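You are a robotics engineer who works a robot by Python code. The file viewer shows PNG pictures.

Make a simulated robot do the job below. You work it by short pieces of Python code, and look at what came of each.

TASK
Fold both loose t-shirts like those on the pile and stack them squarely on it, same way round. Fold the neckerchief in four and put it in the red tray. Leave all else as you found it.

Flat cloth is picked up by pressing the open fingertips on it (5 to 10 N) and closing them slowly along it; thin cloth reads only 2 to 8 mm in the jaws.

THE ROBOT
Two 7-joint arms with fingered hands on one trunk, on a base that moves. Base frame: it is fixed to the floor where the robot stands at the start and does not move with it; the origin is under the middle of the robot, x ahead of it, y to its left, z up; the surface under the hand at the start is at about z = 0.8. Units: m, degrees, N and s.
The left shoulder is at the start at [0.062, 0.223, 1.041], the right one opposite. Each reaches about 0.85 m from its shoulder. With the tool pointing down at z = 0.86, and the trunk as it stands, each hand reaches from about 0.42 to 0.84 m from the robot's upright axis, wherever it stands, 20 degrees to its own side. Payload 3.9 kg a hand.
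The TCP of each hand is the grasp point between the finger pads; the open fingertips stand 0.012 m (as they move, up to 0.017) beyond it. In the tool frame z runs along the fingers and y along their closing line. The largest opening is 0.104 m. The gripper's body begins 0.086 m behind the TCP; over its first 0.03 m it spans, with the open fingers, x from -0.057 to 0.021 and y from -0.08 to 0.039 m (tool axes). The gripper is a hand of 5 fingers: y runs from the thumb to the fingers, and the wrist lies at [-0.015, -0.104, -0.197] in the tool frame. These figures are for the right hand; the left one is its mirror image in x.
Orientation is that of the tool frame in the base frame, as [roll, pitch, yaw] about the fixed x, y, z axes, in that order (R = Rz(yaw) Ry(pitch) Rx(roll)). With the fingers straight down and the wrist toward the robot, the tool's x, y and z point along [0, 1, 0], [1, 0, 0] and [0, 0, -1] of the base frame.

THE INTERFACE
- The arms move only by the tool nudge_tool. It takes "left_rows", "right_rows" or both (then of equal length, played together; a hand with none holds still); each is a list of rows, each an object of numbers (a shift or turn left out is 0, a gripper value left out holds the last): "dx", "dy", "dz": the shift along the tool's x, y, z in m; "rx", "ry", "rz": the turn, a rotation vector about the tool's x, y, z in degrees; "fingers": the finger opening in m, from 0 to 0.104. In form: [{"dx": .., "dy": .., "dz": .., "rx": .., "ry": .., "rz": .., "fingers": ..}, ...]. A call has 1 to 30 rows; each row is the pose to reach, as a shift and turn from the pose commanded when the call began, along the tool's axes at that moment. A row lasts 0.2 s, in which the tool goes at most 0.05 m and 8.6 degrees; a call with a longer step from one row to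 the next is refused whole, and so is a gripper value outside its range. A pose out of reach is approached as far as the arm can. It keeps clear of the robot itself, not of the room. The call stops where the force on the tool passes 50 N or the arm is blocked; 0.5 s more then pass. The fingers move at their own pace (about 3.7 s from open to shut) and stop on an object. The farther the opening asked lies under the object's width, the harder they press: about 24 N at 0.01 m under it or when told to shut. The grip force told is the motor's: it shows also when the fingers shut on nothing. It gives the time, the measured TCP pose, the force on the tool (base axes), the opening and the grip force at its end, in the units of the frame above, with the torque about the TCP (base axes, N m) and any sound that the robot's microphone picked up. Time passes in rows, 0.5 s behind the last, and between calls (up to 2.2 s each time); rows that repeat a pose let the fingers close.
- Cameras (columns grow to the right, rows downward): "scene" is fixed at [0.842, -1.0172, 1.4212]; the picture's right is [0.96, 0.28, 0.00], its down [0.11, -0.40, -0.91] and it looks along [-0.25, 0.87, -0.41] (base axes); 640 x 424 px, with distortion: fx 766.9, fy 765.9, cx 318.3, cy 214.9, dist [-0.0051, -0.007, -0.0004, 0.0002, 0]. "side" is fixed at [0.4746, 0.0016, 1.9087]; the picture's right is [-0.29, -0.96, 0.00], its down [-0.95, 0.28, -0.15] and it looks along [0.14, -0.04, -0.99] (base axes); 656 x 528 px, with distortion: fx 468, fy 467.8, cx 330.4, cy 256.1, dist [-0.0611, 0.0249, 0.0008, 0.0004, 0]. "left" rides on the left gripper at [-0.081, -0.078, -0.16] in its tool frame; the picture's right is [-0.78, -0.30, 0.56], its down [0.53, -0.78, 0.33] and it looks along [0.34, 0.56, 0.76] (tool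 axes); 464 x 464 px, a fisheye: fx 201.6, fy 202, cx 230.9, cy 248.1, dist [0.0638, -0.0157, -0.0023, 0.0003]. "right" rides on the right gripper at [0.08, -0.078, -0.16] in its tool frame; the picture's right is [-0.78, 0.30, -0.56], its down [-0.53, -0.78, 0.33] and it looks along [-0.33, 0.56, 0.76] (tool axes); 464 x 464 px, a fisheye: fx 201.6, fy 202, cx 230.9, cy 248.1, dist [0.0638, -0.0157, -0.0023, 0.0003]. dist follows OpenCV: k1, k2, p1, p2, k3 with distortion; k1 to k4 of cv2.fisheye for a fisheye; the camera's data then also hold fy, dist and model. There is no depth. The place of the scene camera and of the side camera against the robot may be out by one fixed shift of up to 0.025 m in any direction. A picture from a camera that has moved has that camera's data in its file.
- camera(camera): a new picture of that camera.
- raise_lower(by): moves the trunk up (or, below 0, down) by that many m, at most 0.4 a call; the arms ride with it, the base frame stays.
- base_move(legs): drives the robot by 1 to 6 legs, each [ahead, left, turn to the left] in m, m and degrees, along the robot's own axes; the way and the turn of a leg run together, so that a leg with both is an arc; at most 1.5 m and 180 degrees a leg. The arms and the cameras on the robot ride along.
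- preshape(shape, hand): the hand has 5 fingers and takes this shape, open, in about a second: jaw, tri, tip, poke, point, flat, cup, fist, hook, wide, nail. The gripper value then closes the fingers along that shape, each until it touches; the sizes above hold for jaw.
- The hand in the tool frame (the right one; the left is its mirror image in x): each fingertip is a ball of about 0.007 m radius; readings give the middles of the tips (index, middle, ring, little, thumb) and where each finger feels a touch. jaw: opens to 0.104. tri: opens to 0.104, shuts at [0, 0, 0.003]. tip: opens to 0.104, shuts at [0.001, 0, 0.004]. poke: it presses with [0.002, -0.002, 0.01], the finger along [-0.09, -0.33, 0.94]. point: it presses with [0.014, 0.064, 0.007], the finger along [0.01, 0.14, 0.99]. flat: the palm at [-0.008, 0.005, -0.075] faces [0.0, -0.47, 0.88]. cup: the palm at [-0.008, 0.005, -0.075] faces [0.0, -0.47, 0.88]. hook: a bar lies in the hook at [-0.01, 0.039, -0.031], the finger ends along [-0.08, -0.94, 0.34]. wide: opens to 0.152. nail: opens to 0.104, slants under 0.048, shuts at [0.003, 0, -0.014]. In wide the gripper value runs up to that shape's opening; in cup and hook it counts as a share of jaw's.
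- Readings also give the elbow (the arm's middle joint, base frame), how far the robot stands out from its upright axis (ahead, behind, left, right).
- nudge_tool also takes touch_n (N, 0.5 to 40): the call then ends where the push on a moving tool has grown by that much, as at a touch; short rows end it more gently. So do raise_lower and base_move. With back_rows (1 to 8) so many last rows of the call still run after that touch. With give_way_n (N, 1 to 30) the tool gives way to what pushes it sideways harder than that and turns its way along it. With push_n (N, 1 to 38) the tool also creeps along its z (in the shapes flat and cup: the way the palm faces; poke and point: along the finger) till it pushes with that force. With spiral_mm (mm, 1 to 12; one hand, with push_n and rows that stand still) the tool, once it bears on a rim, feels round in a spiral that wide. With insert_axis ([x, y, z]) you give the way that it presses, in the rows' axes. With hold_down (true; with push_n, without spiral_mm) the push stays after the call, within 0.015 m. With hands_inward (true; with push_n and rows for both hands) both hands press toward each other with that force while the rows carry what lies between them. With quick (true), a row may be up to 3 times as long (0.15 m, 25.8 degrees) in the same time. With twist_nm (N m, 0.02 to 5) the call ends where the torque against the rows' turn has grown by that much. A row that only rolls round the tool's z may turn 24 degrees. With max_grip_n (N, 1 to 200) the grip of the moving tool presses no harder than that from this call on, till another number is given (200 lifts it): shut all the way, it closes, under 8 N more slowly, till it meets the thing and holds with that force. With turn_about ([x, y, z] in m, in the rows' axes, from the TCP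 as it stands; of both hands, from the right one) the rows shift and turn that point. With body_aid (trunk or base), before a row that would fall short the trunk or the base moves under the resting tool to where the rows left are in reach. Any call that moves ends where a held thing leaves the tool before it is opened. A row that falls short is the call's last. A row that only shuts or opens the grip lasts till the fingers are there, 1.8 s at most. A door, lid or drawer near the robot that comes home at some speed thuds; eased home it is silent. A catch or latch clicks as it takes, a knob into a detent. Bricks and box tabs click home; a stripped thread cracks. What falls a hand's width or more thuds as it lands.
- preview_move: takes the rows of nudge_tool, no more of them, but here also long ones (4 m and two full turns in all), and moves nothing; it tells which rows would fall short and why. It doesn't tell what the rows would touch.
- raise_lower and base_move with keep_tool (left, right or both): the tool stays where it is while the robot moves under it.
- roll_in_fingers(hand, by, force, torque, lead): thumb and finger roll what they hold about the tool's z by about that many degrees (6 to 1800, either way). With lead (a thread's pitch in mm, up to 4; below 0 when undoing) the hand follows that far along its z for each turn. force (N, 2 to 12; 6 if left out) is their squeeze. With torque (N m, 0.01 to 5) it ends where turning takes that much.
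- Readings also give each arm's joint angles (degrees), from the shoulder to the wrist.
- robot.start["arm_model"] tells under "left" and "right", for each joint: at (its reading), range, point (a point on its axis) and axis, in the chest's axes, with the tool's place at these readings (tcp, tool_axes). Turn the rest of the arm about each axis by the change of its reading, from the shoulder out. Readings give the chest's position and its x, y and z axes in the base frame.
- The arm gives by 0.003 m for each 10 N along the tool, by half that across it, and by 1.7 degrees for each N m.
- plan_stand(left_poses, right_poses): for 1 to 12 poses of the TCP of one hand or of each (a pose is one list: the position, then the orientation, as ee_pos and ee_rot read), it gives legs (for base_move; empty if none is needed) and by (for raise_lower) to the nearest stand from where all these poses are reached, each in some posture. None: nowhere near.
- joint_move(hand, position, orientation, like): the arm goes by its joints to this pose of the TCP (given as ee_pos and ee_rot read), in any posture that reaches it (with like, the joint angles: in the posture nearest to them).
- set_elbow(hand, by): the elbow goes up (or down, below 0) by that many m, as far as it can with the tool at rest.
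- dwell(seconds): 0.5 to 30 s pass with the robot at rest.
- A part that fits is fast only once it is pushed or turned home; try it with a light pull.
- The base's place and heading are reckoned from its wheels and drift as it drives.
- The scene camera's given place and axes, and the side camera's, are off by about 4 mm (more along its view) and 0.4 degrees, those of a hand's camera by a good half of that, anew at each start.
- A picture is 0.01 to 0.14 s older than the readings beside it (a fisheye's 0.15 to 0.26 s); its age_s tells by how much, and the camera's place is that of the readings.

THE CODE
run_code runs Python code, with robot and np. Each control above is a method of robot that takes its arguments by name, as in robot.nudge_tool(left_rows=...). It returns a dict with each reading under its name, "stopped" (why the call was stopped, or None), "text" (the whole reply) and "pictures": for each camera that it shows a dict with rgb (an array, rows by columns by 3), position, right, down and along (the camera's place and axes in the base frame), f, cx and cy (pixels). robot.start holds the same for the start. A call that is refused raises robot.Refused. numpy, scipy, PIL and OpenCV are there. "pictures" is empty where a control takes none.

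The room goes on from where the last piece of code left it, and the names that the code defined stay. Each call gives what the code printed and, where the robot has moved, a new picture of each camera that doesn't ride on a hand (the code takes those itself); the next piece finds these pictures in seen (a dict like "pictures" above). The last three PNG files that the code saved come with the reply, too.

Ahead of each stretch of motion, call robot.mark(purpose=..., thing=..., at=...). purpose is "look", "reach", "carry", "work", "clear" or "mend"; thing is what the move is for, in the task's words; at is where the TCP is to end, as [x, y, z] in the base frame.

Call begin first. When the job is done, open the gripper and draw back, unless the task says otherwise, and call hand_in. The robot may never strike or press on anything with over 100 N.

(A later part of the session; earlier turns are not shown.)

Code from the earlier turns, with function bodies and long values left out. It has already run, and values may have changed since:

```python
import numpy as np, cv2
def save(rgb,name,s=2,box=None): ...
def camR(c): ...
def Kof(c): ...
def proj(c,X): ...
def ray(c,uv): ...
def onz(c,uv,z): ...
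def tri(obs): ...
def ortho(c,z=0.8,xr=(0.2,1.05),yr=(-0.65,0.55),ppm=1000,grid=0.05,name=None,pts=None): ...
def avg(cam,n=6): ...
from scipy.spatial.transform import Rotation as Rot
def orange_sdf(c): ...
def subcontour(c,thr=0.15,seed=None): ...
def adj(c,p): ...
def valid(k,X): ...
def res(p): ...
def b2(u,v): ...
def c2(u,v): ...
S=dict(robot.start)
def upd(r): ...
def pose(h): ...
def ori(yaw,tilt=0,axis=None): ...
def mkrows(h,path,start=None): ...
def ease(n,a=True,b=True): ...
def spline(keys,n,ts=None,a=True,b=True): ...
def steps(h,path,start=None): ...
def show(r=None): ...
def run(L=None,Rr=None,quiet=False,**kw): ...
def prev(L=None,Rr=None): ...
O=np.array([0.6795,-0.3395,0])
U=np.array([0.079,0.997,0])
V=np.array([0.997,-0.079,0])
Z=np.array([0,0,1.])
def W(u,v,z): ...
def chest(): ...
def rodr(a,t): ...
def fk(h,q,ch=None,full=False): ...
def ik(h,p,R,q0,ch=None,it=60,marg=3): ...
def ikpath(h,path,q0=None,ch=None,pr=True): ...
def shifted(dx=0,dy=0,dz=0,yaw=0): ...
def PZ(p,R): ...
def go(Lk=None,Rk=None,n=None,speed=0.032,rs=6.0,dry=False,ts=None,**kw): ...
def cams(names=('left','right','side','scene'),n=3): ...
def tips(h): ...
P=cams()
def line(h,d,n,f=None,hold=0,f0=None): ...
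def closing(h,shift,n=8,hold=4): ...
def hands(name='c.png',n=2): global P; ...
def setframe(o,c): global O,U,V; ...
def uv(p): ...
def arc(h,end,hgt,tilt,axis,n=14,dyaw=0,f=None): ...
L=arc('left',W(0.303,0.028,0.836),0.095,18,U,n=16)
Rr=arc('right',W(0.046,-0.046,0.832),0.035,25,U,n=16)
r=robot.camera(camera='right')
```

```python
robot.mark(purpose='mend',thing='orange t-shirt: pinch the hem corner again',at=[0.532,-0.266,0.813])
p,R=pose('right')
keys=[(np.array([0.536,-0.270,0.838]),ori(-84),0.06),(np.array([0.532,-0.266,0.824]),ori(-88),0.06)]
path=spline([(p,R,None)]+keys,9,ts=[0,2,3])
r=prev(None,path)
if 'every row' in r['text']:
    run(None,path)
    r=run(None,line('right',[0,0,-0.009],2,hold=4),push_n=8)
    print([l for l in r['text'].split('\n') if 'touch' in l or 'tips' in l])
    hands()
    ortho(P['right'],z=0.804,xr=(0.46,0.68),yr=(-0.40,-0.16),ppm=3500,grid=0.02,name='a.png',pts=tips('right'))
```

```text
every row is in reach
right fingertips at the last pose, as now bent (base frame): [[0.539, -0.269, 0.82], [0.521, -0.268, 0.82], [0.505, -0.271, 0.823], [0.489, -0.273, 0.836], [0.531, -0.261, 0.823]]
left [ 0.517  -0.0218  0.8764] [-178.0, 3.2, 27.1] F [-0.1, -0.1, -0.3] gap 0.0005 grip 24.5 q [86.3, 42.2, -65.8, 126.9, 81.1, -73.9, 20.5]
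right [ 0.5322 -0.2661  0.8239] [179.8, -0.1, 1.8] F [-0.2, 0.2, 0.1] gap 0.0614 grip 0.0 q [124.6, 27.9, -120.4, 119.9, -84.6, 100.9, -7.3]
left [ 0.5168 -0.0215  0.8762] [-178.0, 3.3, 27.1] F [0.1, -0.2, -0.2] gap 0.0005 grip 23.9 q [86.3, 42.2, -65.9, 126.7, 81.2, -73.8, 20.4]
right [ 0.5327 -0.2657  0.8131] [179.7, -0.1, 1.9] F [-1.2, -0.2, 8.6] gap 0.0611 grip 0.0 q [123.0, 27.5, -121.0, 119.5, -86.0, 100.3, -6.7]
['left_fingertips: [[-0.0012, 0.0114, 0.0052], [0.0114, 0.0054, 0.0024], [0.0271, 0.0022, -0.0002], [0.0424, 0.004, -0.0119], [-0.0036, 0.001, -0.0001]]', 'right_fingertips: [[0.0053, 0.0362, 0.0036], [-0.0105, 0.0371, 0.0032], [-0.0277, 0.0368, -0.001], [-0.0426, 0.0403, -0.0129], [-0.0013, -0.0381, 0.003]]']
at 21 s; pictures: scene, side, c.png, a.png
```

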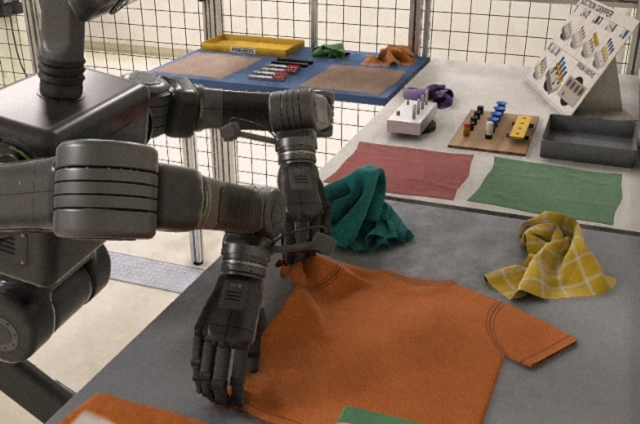

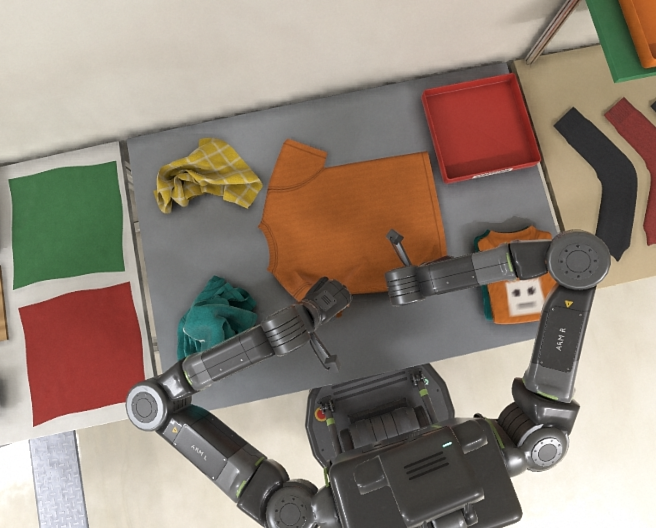

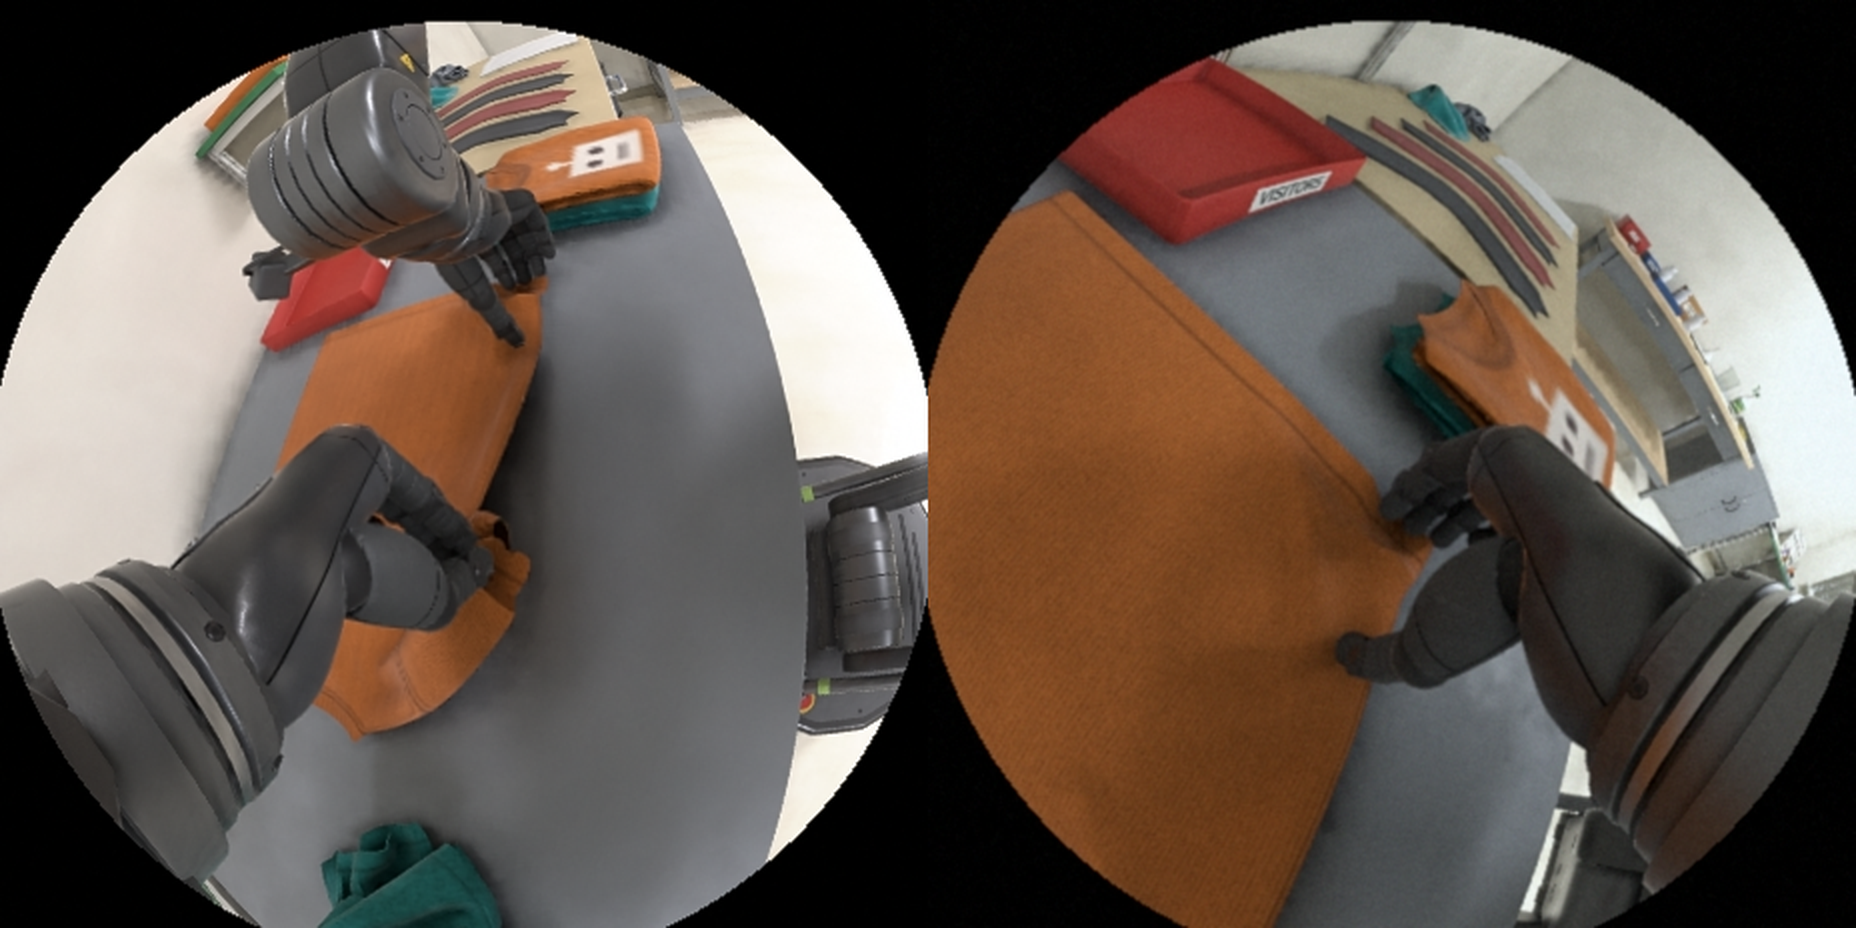

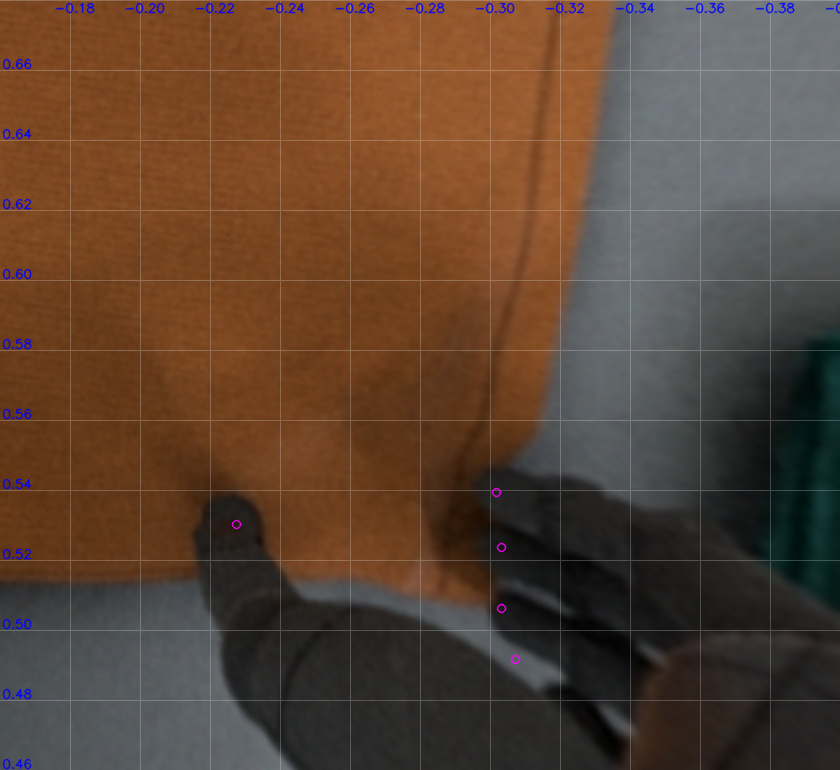

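```python
r=run(None,closing('right',-0.012,n=13,hold=4),push_n=8,max_grip_n=12)
print([l for l in r['text'].split('\n') if 'touch' in l or 'tips' in l])
hands()
save(P['scene']['rgb'],'b.png',5,(150,300,350,424))
ortho(P['side'],z=0.804,xr=(0.40,1.0),yr=(-0.40,0.16),ppm=1800,grid=0.05,name='a.png',pts=[pose('left')[0],pose('right')[0]])
```

```text
left [ 0.5168 -0.0216  0.8765] [-178.0, 3.2, 27.1] F [-0.1, 0.1, 0.0] gap 0.0 grip 24.0 q [86.3, 42.2, -65.8, 126.8, 81.2, -73.8, 20.4]
right [ 0.5321 -0.2547  0.8118] [179.6, -0.2, 1.8] F [0.4, -1.6, 8.3] gap 0.013 grip 12.1 q [122.3, 25.5, -120.3, 118.6, -85.2, 100.4, -5.4]
['left_fingertips: [[-0.0012, 0.0114, 0.0052], [0.0107, 0.0038, 0.0022], [0.0271, 0.0022, -0.0002], [0.0424, 0.004, -0.0119], [-0.0036, 0.0022, 0.0003]]', 'right_fingertips: [[0.0054, 0.0117, 0.0044], [-0.0104, 0.0128, 0.0024], [-0.028, 0.0104, -0.0002], [-0.0421, 0.0123, -0.0116], [0.0019, -0.0041, -0.0004]]']
at 26 s; pictures: scene, side, c.png, b.png, a.png
```

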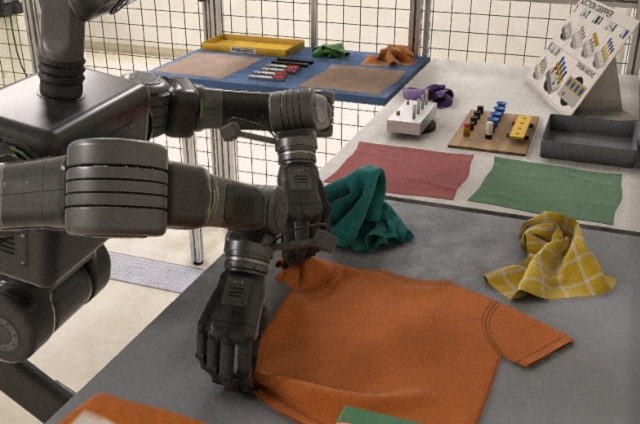

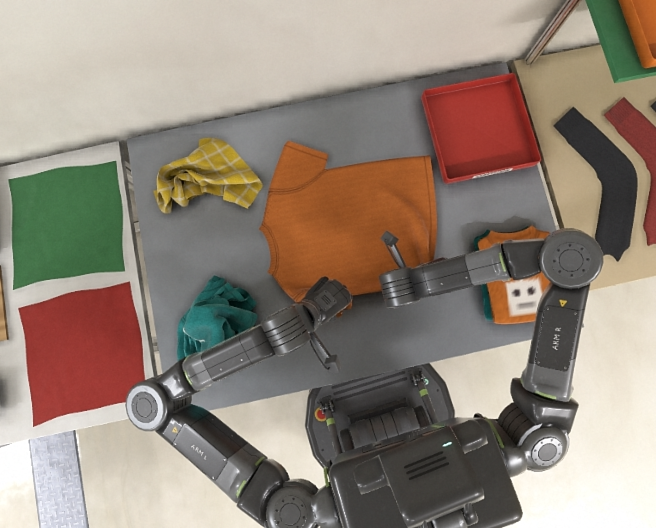

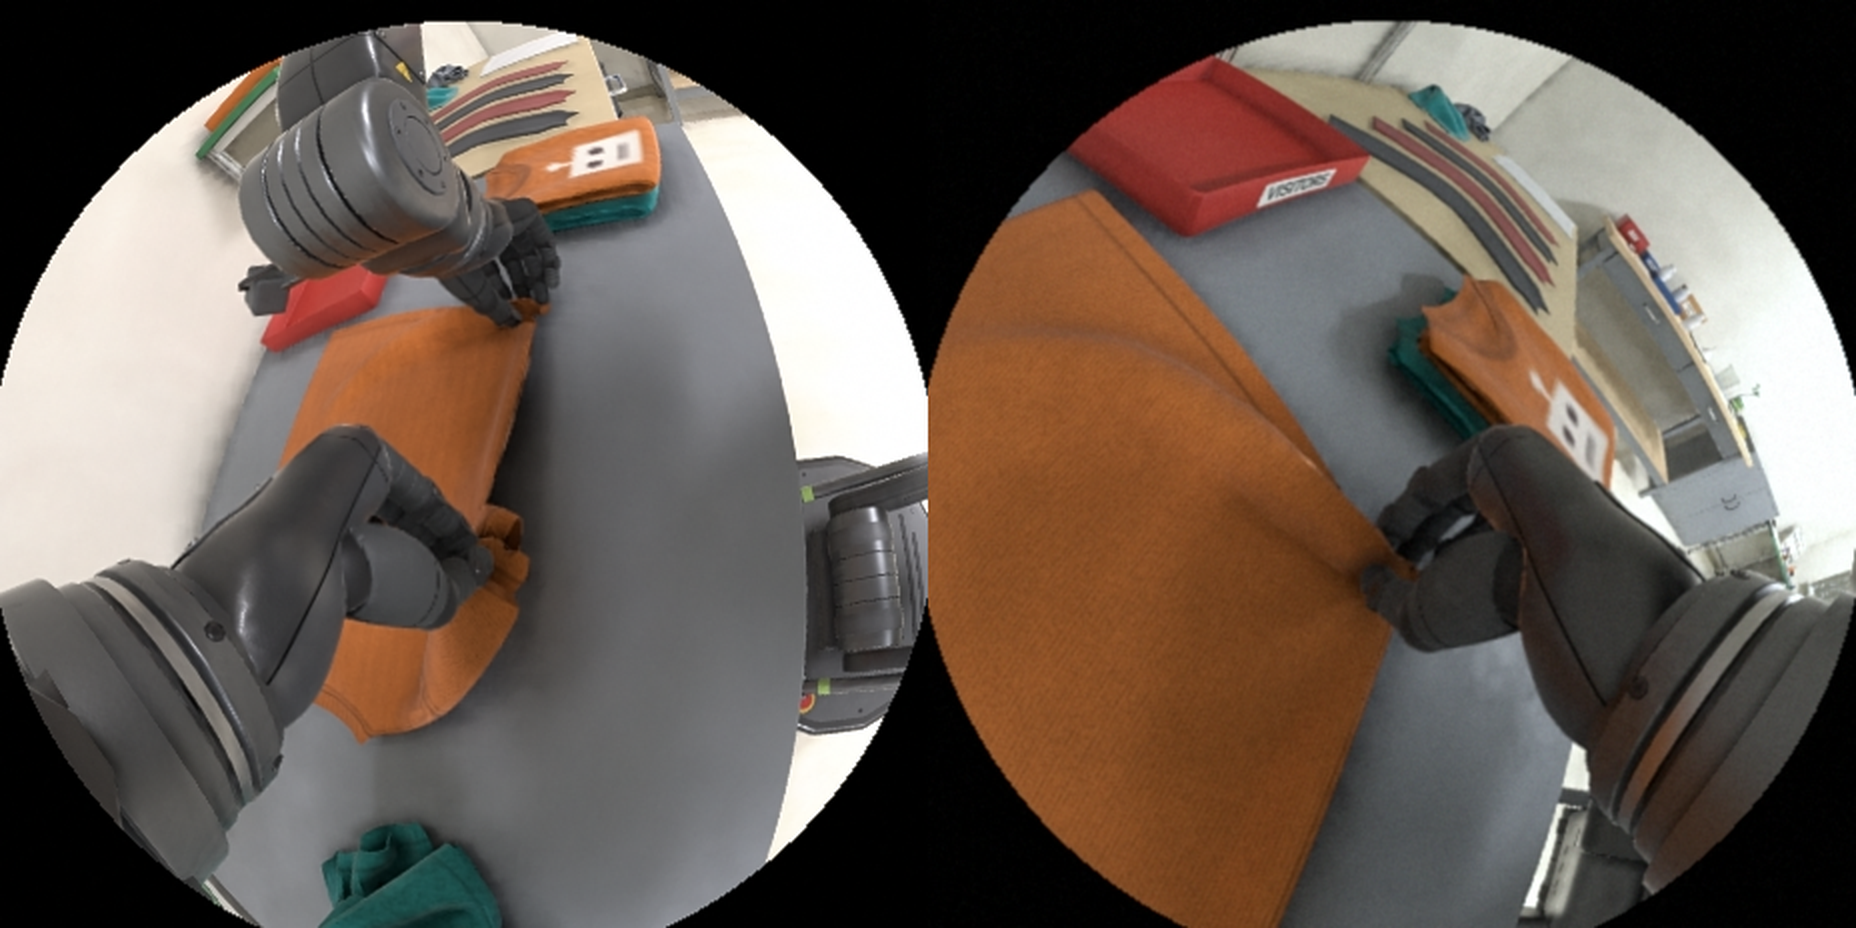

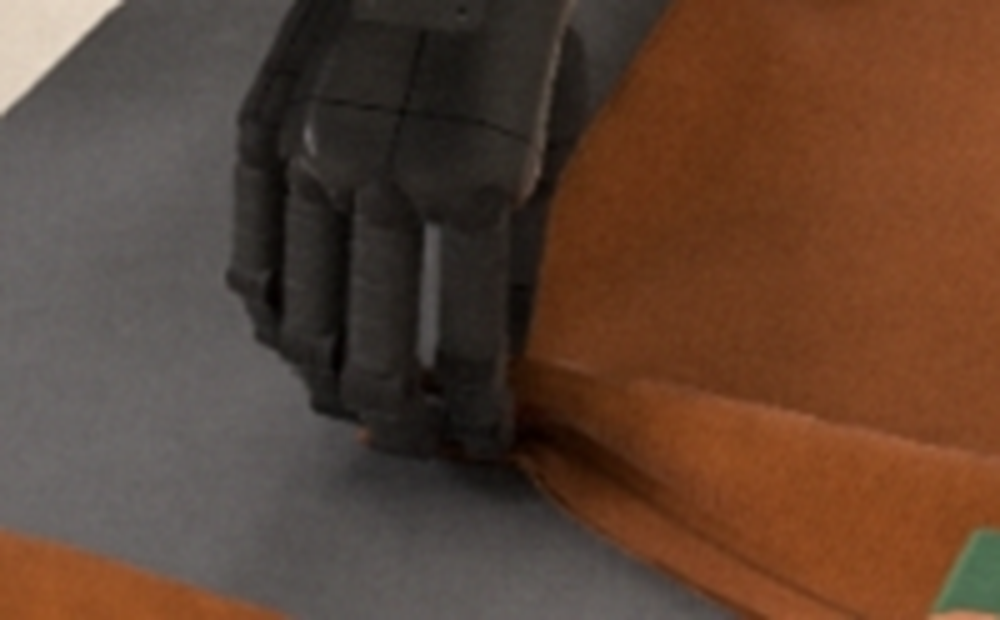

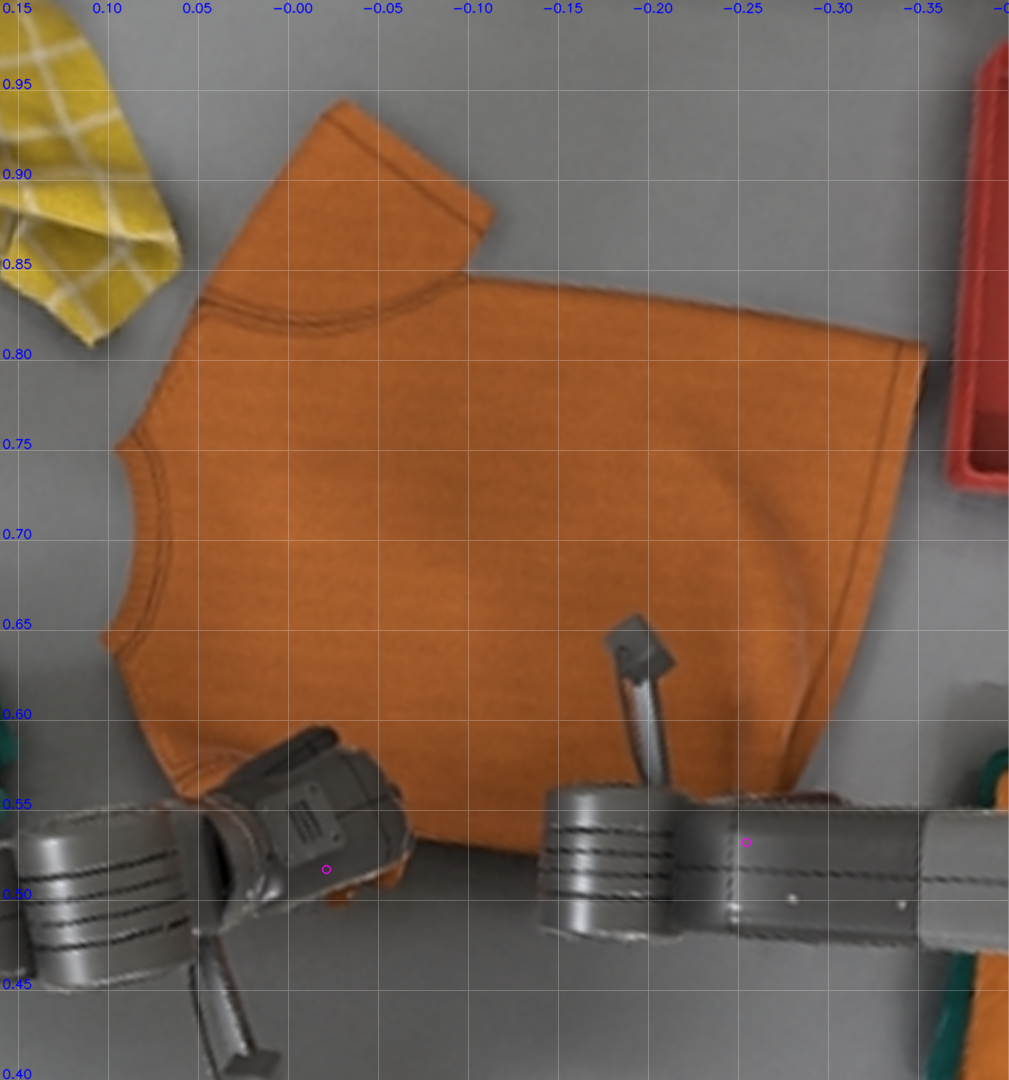

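```python
setframe((0.649,-0.335),(0.699,0.099))
print(uv(pose('left')[0]),uv(pose('right')[0]))
pl,Rl=pose('left');pr,Rr_=pose('right')
def tl(R,t,ax=None): return Rot.from_rotvec(np.radians(t)*(U if ax is None else np.asarray(ax)))*R
Lk=[(pl,Rl,None),(W(.30,-.15,.893),tl(Rl,1),None),(W(.30,-.085,.908),tl(Rl,5),None),(W(.30,-.015,.885),tl(Rl,10),None),(W(.30,.028,.838),tl(Rl,14),None)]
Rk=[(pr,Rr_,None),(W(.062,-.118,.84),tl(Rr_,4),None),(W(.058,-.088,.858),tl(Rr_,11),None),(W(.056,-.055,.852),tl(Rr_,19),None),(W(.055,-.036,.833),tl(Rr_,25),None)]
L=spline(Lk,16,ts=[0,1,2,3,4]);Rr=spline(Rk,16,ts=[0,1,2,3,4])
r=prev(L,Rr)
if 'every row' in r['text']:
    robot.mark(purpose='work',thing='orange t-shirt: fold the near side in',at=[float(x) for x in L[-1][0]])
    run(L,Rr); hands()
    ortho(P['side'],z=0.806,xr=(0.40,1.0),yr=(-0.40,0.16),ppm=1800,grid=0.05,name='a.png')
    save(P['scene']['rgb'],'b.png',3,(150,180,640,424))
```

```text
[ 0.2962 -0.1672] [ 0.0664 -0.1253]
every row is in reach
left fingertips at the last pose, as now bent (base frame): [[0.714, -0.051, 0.831], [0.721, -0.039, 0.832], [0.735, -0.03, 0.831], [0.752, -0.025, 0.838], [0.708, -0.044, 0.839]]
right fingertips at the last pose, as now bent (base frame): [[0.623, -0.286, 0.824], [0.608, -0.289, 0.831], [0.594, -0.287, 0.841], [0.586, -0.29, 0.857], [0.62, -0.271, 0.829]]
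left [ 0.7112 -0.0401  0.8378] [-170.0, 14.6, 28.3] F [-0.7, -0.8, 0.3] gap 0.0 grip 23.9 q [89.2, 17.8, -67.1, 63.3, 93.1, -80.6, -16.2]
right [ 0.6192 -0.2753  0.8292] [-176.3, 24.6, 2.8] F [0.5, 1.0, 0.3] gap 0.0099 grip 12.3 q [118.3, 19.9, -122.3, 79.9, -74.1, 108.6, -49.2]
at 32 s; pictures: scene, side, c.png, a.png, b.png
```

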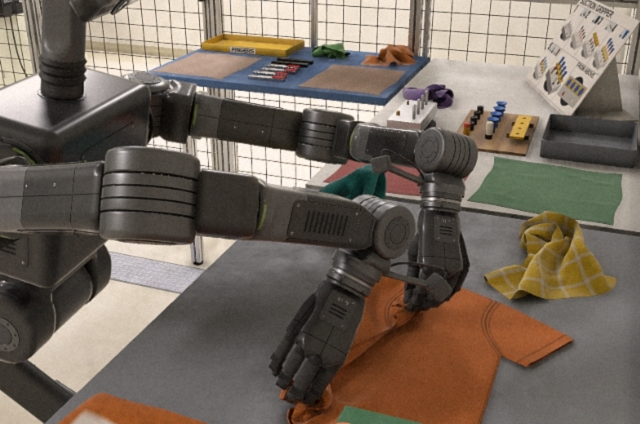

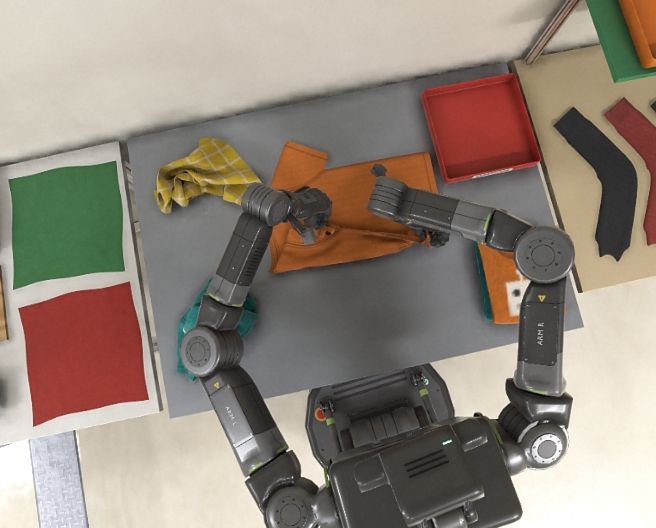

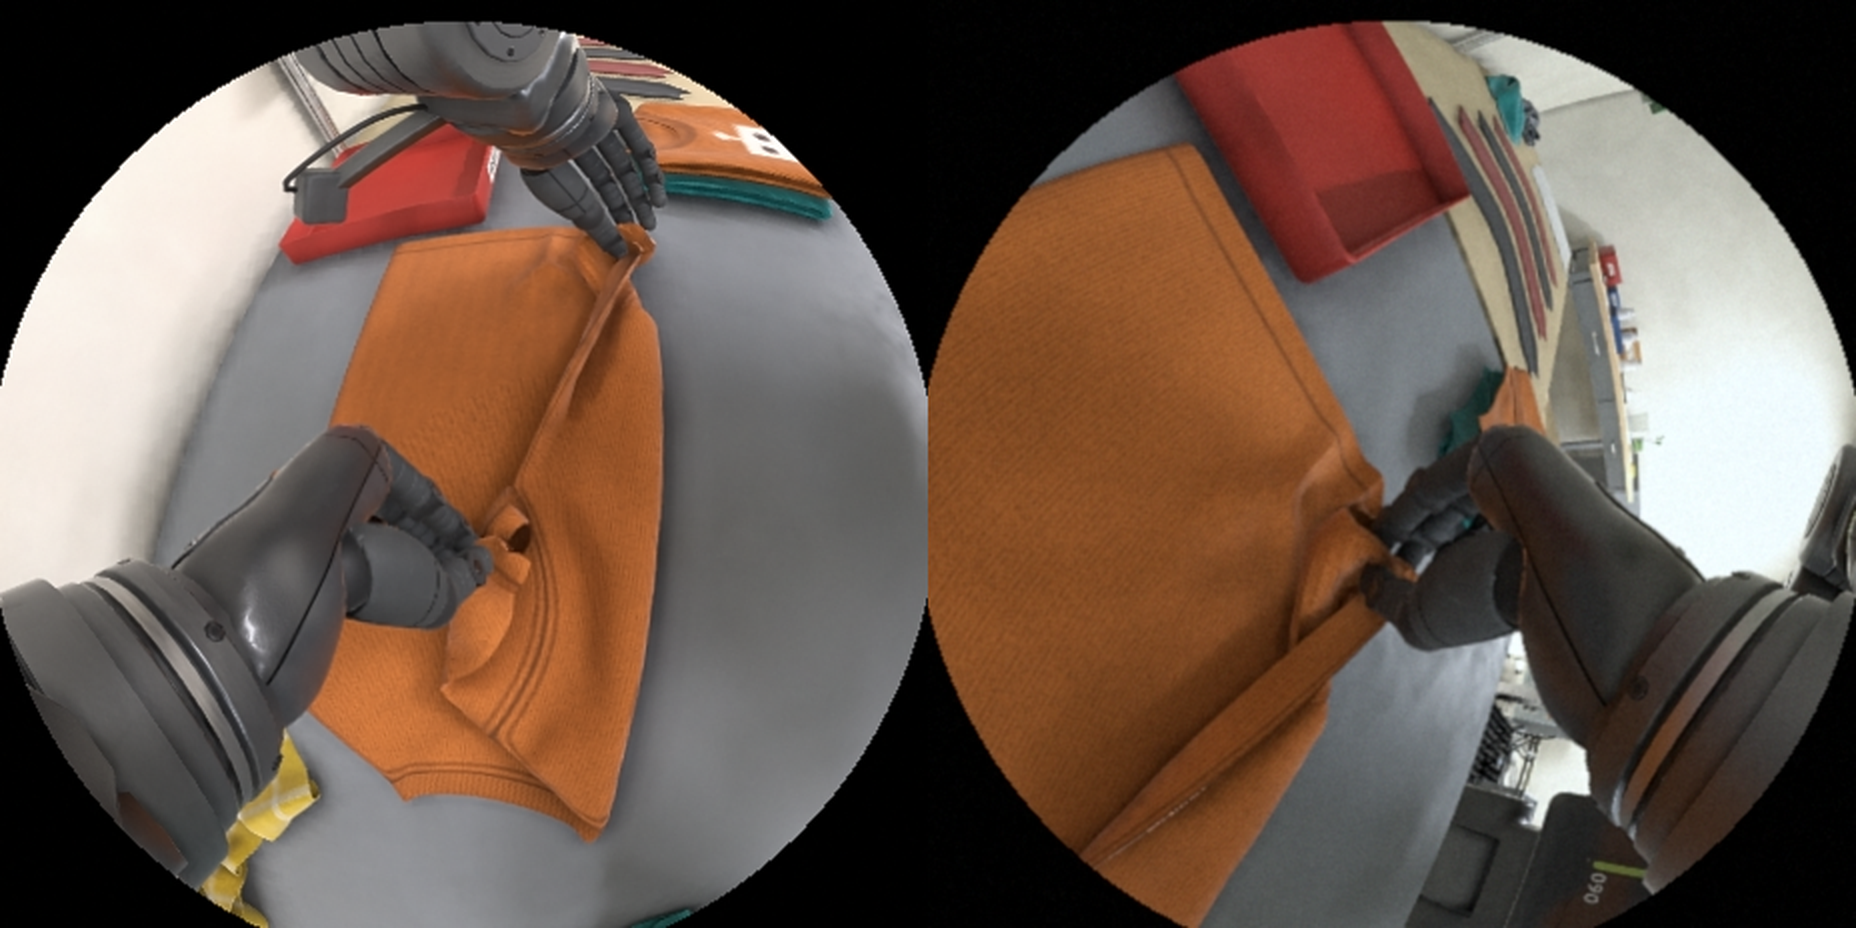

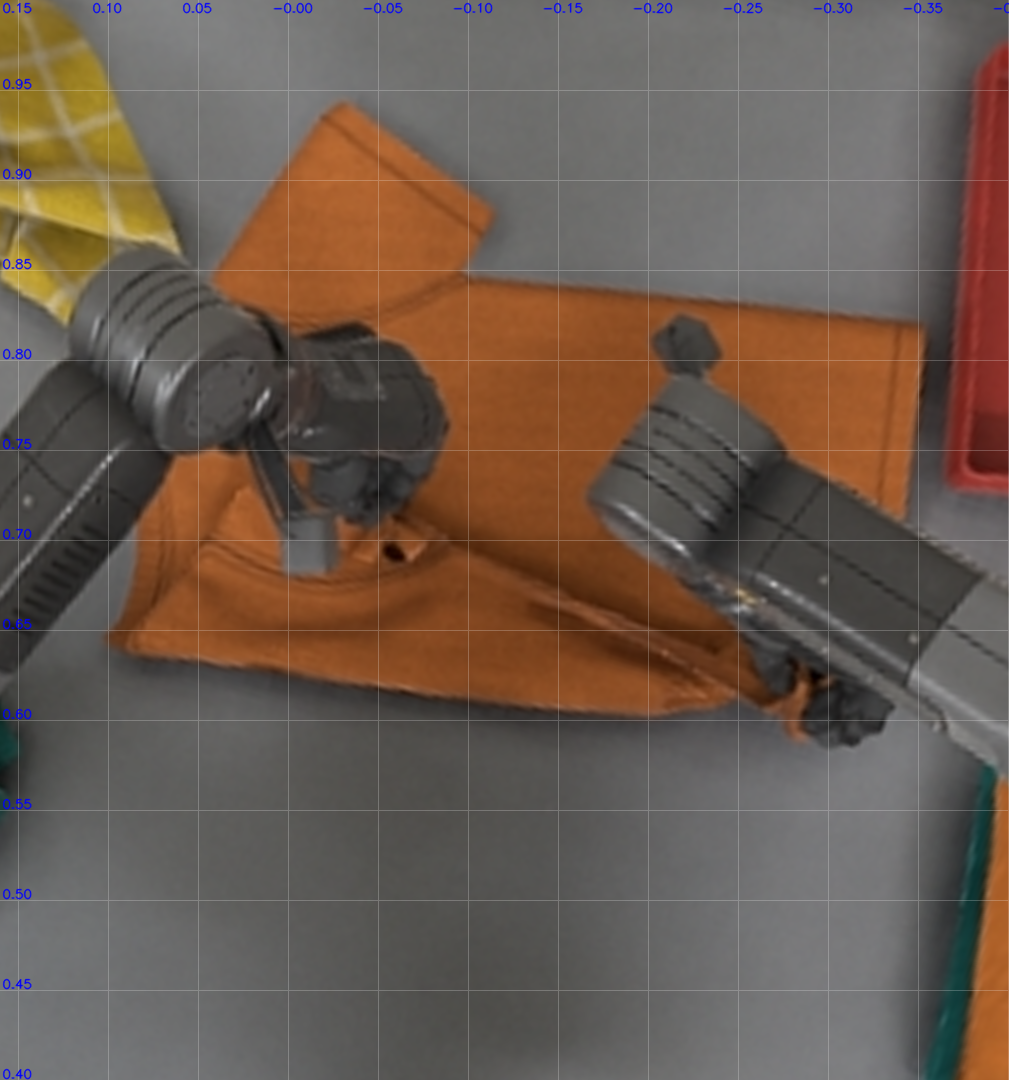

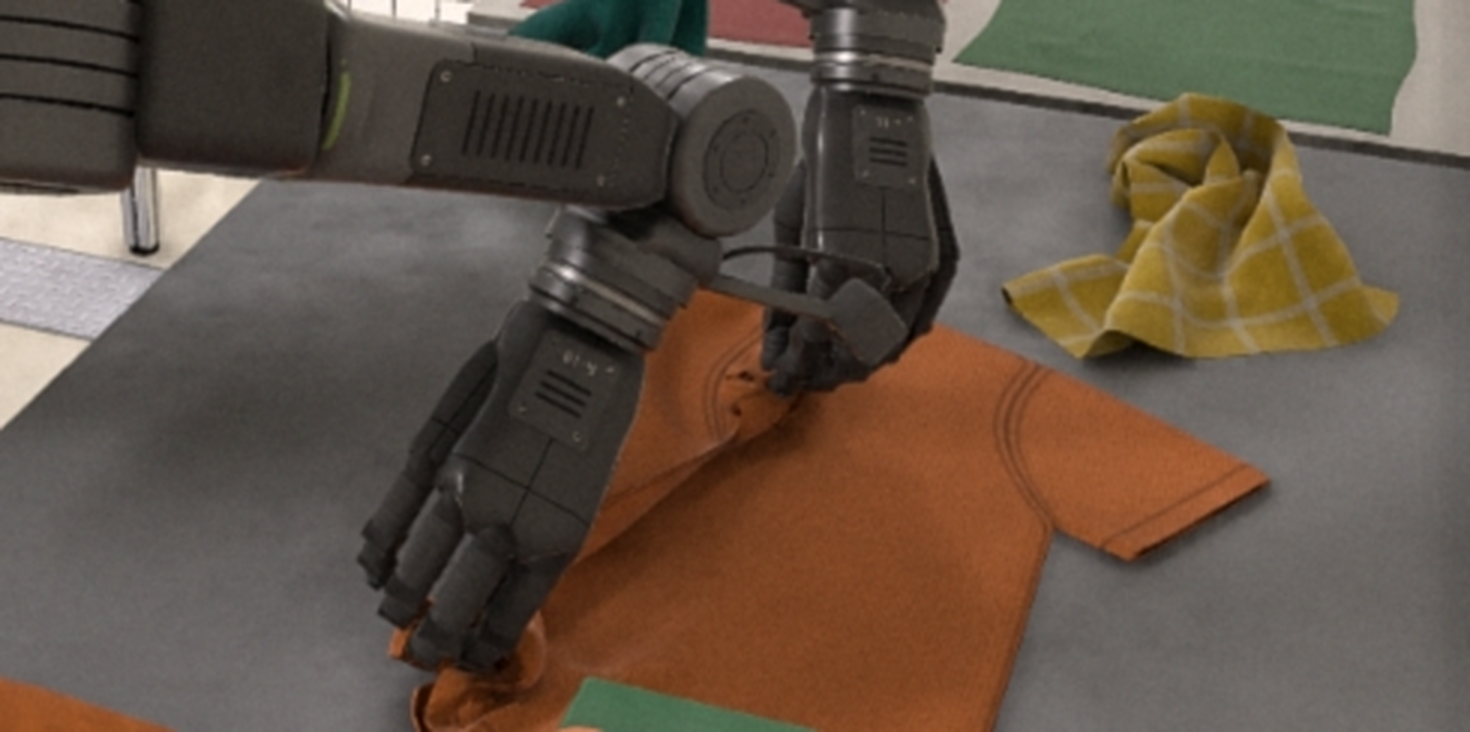

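```python
pl,Rl=pose('left');pr,Rr_=pose('right')
Lk=[(pl,Rl,None),(W(.30,-.02,.895),ori(-63,10,U),None),(W(.30,-.09,.915),ori(-63,5,U),None),(W(.303,-.17,.882),ori(-63),None),(W(.306,-.218,.822),ori(-63),None)]
Rk=[(pr,Rr_,None),(W(.056,-.058,.856),ori(-88,18,U),None),(W(.055,-.092,.862),ori(-88,10,U),None),(W(.054,-.128,.843),ori(-88,3,U),None),(W(.054,-.146,.821),ori(-88),None)]
L=spline(Lk,15,ts=[0,1,2,3,4]);Rr=spline(Rk,15,ts=[0,1,2,3,4])
r=prev(L,Rr);print(steps('left',L))
if 'every row' in r['text']:
    robot.mark(purpose='mend',thing='orange t-shirt: lay the near side flat again',at=[float(x) for x in L[-1][0]])
    run(L,Rr); hands()
    ortho(P['side'],z=0.806,xr=(0.40,1.0),yr=(-0.40,0.16),ppm=1800,grid=0.05,name='a.png')
    save(P['scene']['rgb'],'b.png',3,(150,180,640,424))
```

```text
every row is in reach
left fingertips at the last pose, as now bent (base frame): [[0.472, -0.018, 0.818], [0.479, -0.005, 0.821], [0.492, 0.004, 0.823], [0.506, 0.009, 0.835], [0.464, -0.01, 0.823]]
right fingertips at the last pose, as now bent (base frame): [[0.516, -0.276, 0.818], [0.499, -0.277, 0.819], [0.482, -0.274, 0.822], [0.468, -0.277, 0.835], [0.511, -0.26, 0.821]]
[np.float64(0.030087026908865847), np.float64(2.4726966609297114)]
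left [ 0.4676 -0.0063  0.8228] [-179.9, 0.1, 26.9] F [0.1, -0.5, 0.1] gap 0.0 grip 23.9 q [77.5, 49.0, -69.9, 140.2, 66.7, -69.2, 25.8]
right [ 0.5099 -0.2649  0.8212] [-179.5, 0.2, 2.2] F [-0.2, 0.6, 0.1] gap 0.0099 grip 11.6 q [127.4, 27.0, -123.3, 124.3, -82.6, 97.1, -4.3]
at 36 s; pictures: scene, side, c.png, a.png, b.png
```

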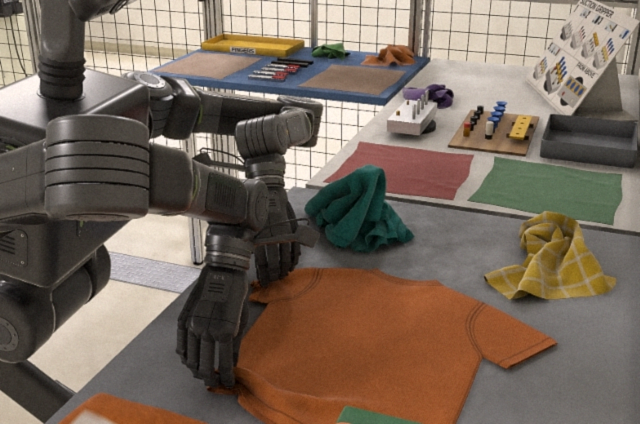

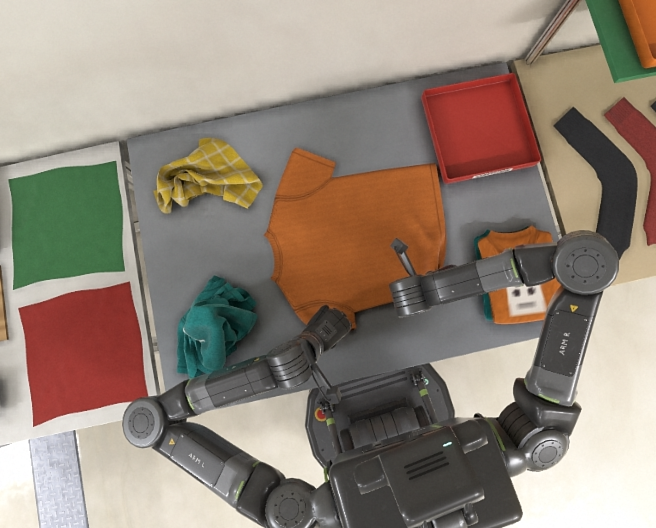

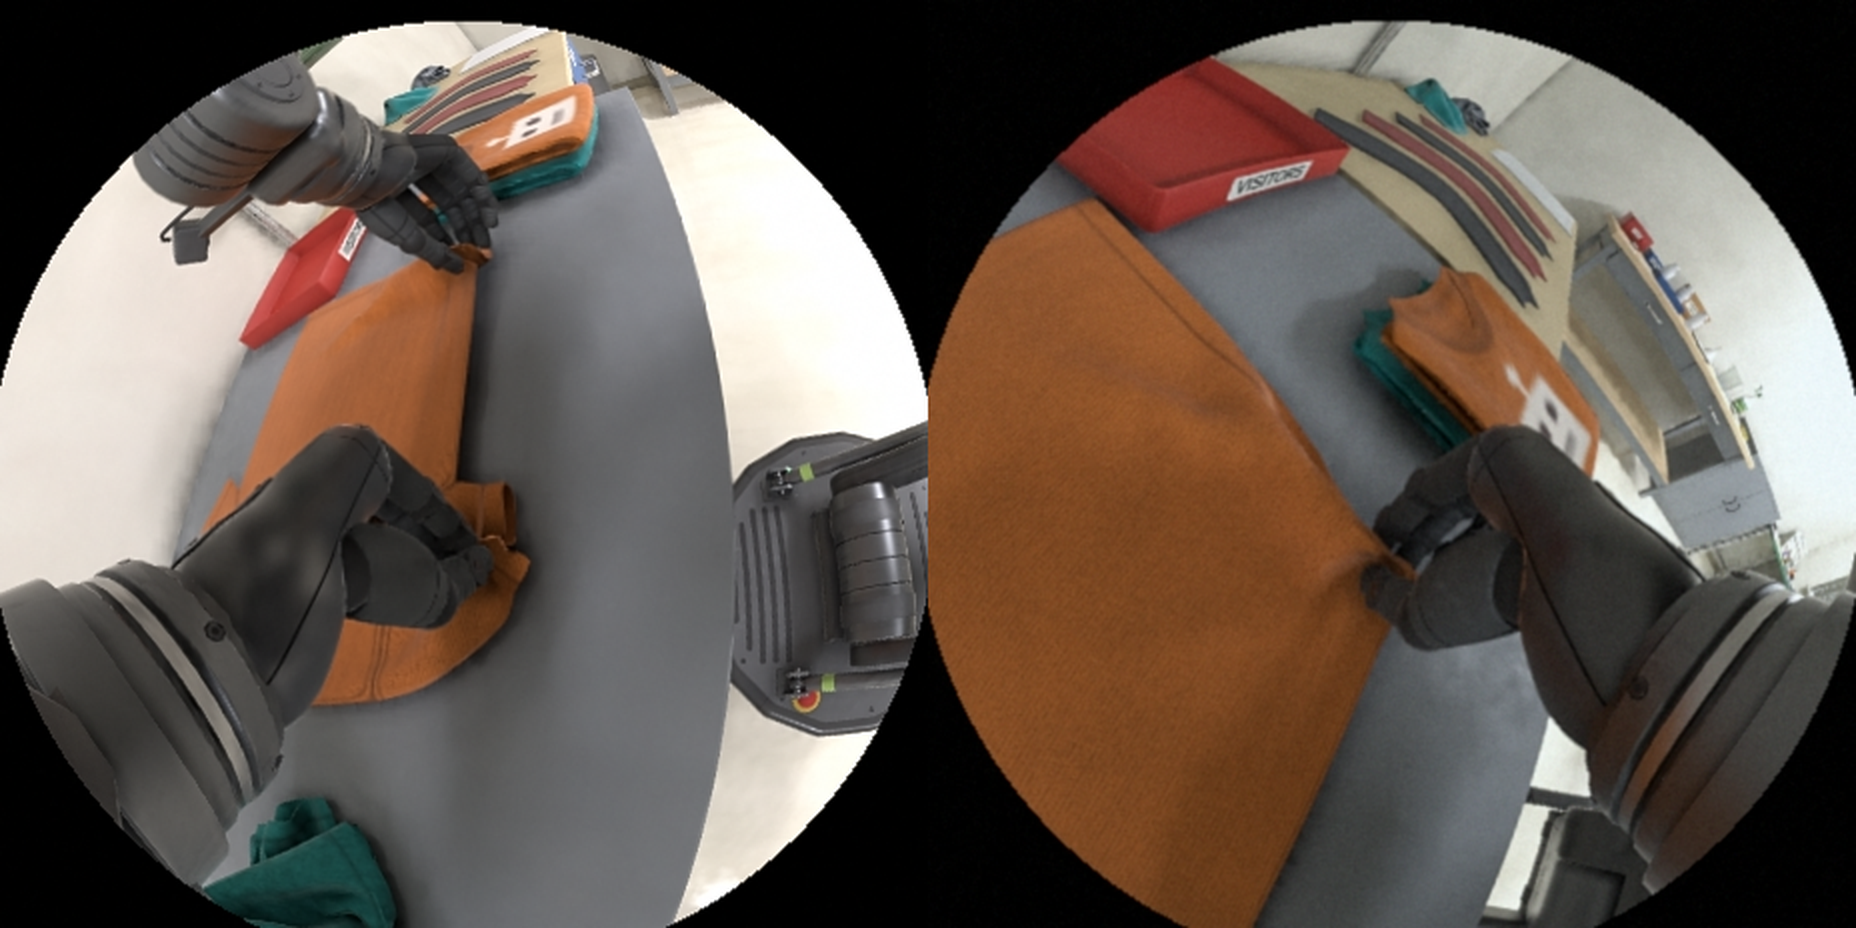

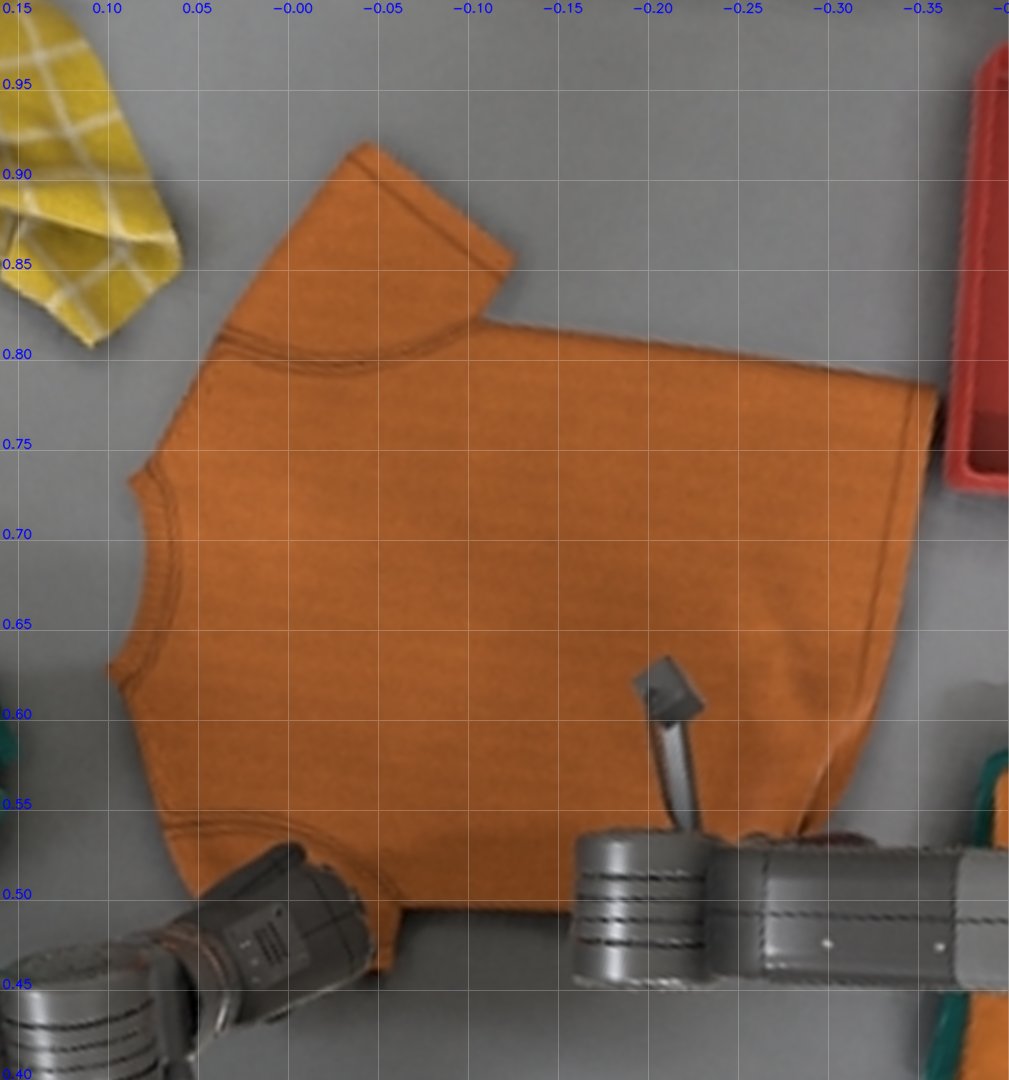

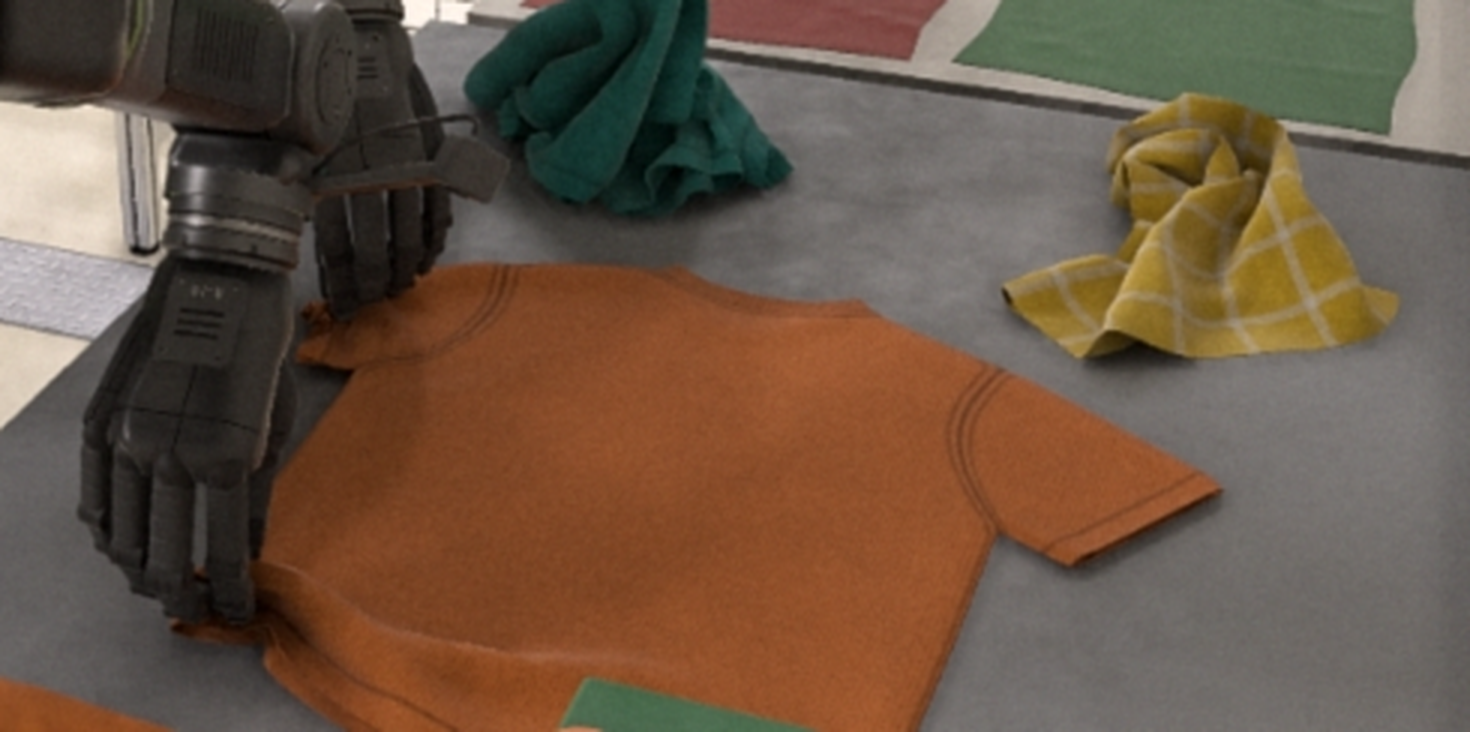

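```python
def opening(h,to,shift,dz,n0=3,n=11):
    p,R=pose(h); y=R.apply([0,1,0]); y[2]=0; g=S[h+'_finger_gap']
    out=[(p+Z*dz*min(1,(i+1)/2),R,None) for i in range(n0)]
    out+=[(p+Z*dz+y*shift*s,R,max(0.014,to*s)) for s in np.arange(1,n+1)/n]
    return out
run(opening('left',0.042,0,-0.008),opening('right',0.065,0.014,-0.007),push_n=3)
robot.mark(purpose='mend',thing='orange t-shirt: new pinch square to the edge',at=[0.49,-0.30,0.85])
pl,_=pose('left');pr,_=pose('right')
go([(pl+[0,0,.025],ori(-60),0.042),(np.array([0.455,0.0,0.865]),ori(-30),0.04),(np.array([0.445,0.005,0.85]),ori(-10),0.04)],[(pr+[0,0,.025],ori(-85),0.06),(np.array([0.50,-0.29,0.865]),ori(-30),0.04),(np.array([0.495,-0.30,0.85]),ori(15),0.04)],rs=7.5)
hands()
ortho(P['left'],z=0.804,xr=(0.36,0.58),yr=(-0.14,0.10),ppm=3500,grid=0.02,name='a.png',pts=tips('left'))
ortho(P['right'],z=0.804,xr=(0.42,0.64),yr=(-0.40,-0.16),ppm=3500,grid=0.02,name='b.png',pts=tips('right'))
```

```text
left [ 0.4675 -0.0065  0.8135] [-180.0, 0.1, 26.9] F [0.1, 0.2, 1.9] gap 0.0476 grip 9.5 q [76.0, 49.1, -70.6, 140.0, 64.7, -68.4, 25.4]
right [ 0.5104 -0.279   0.8147] [-179.6, 0.2, 2.2] F [0.0, 0.2, 0.4] gap 0.0637 grip 0.1 q [127.0, 29.4, -124.7, 125.1, -84.9, 96.8, -5.2]
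STOPPED stopped in row 3 (right hand): the held thing left the tool; the commanded pose is now the measured one
left [ 0.4669 -0.0065  0.8355] [180.0, 0.3, 29.8] F [0.0, 0.0, -0.3] gap 0.0299 grip 0.0 q [78.8, 48.3, -68.3, 141.2, 67.0, -71.7, 30.1]
right [ 0.51   -0.2788  0.8429] [179.9, 0.1, 7.8] F [-0.3, 0.1, 0.1] gap 0.0471 grip 0.0 q [130.7, 30.6, -122.6, 127.4, -84.4, 99.0, -10.3]
at 41 s; pictures: scene, side, c.png, a.png, b.png
```

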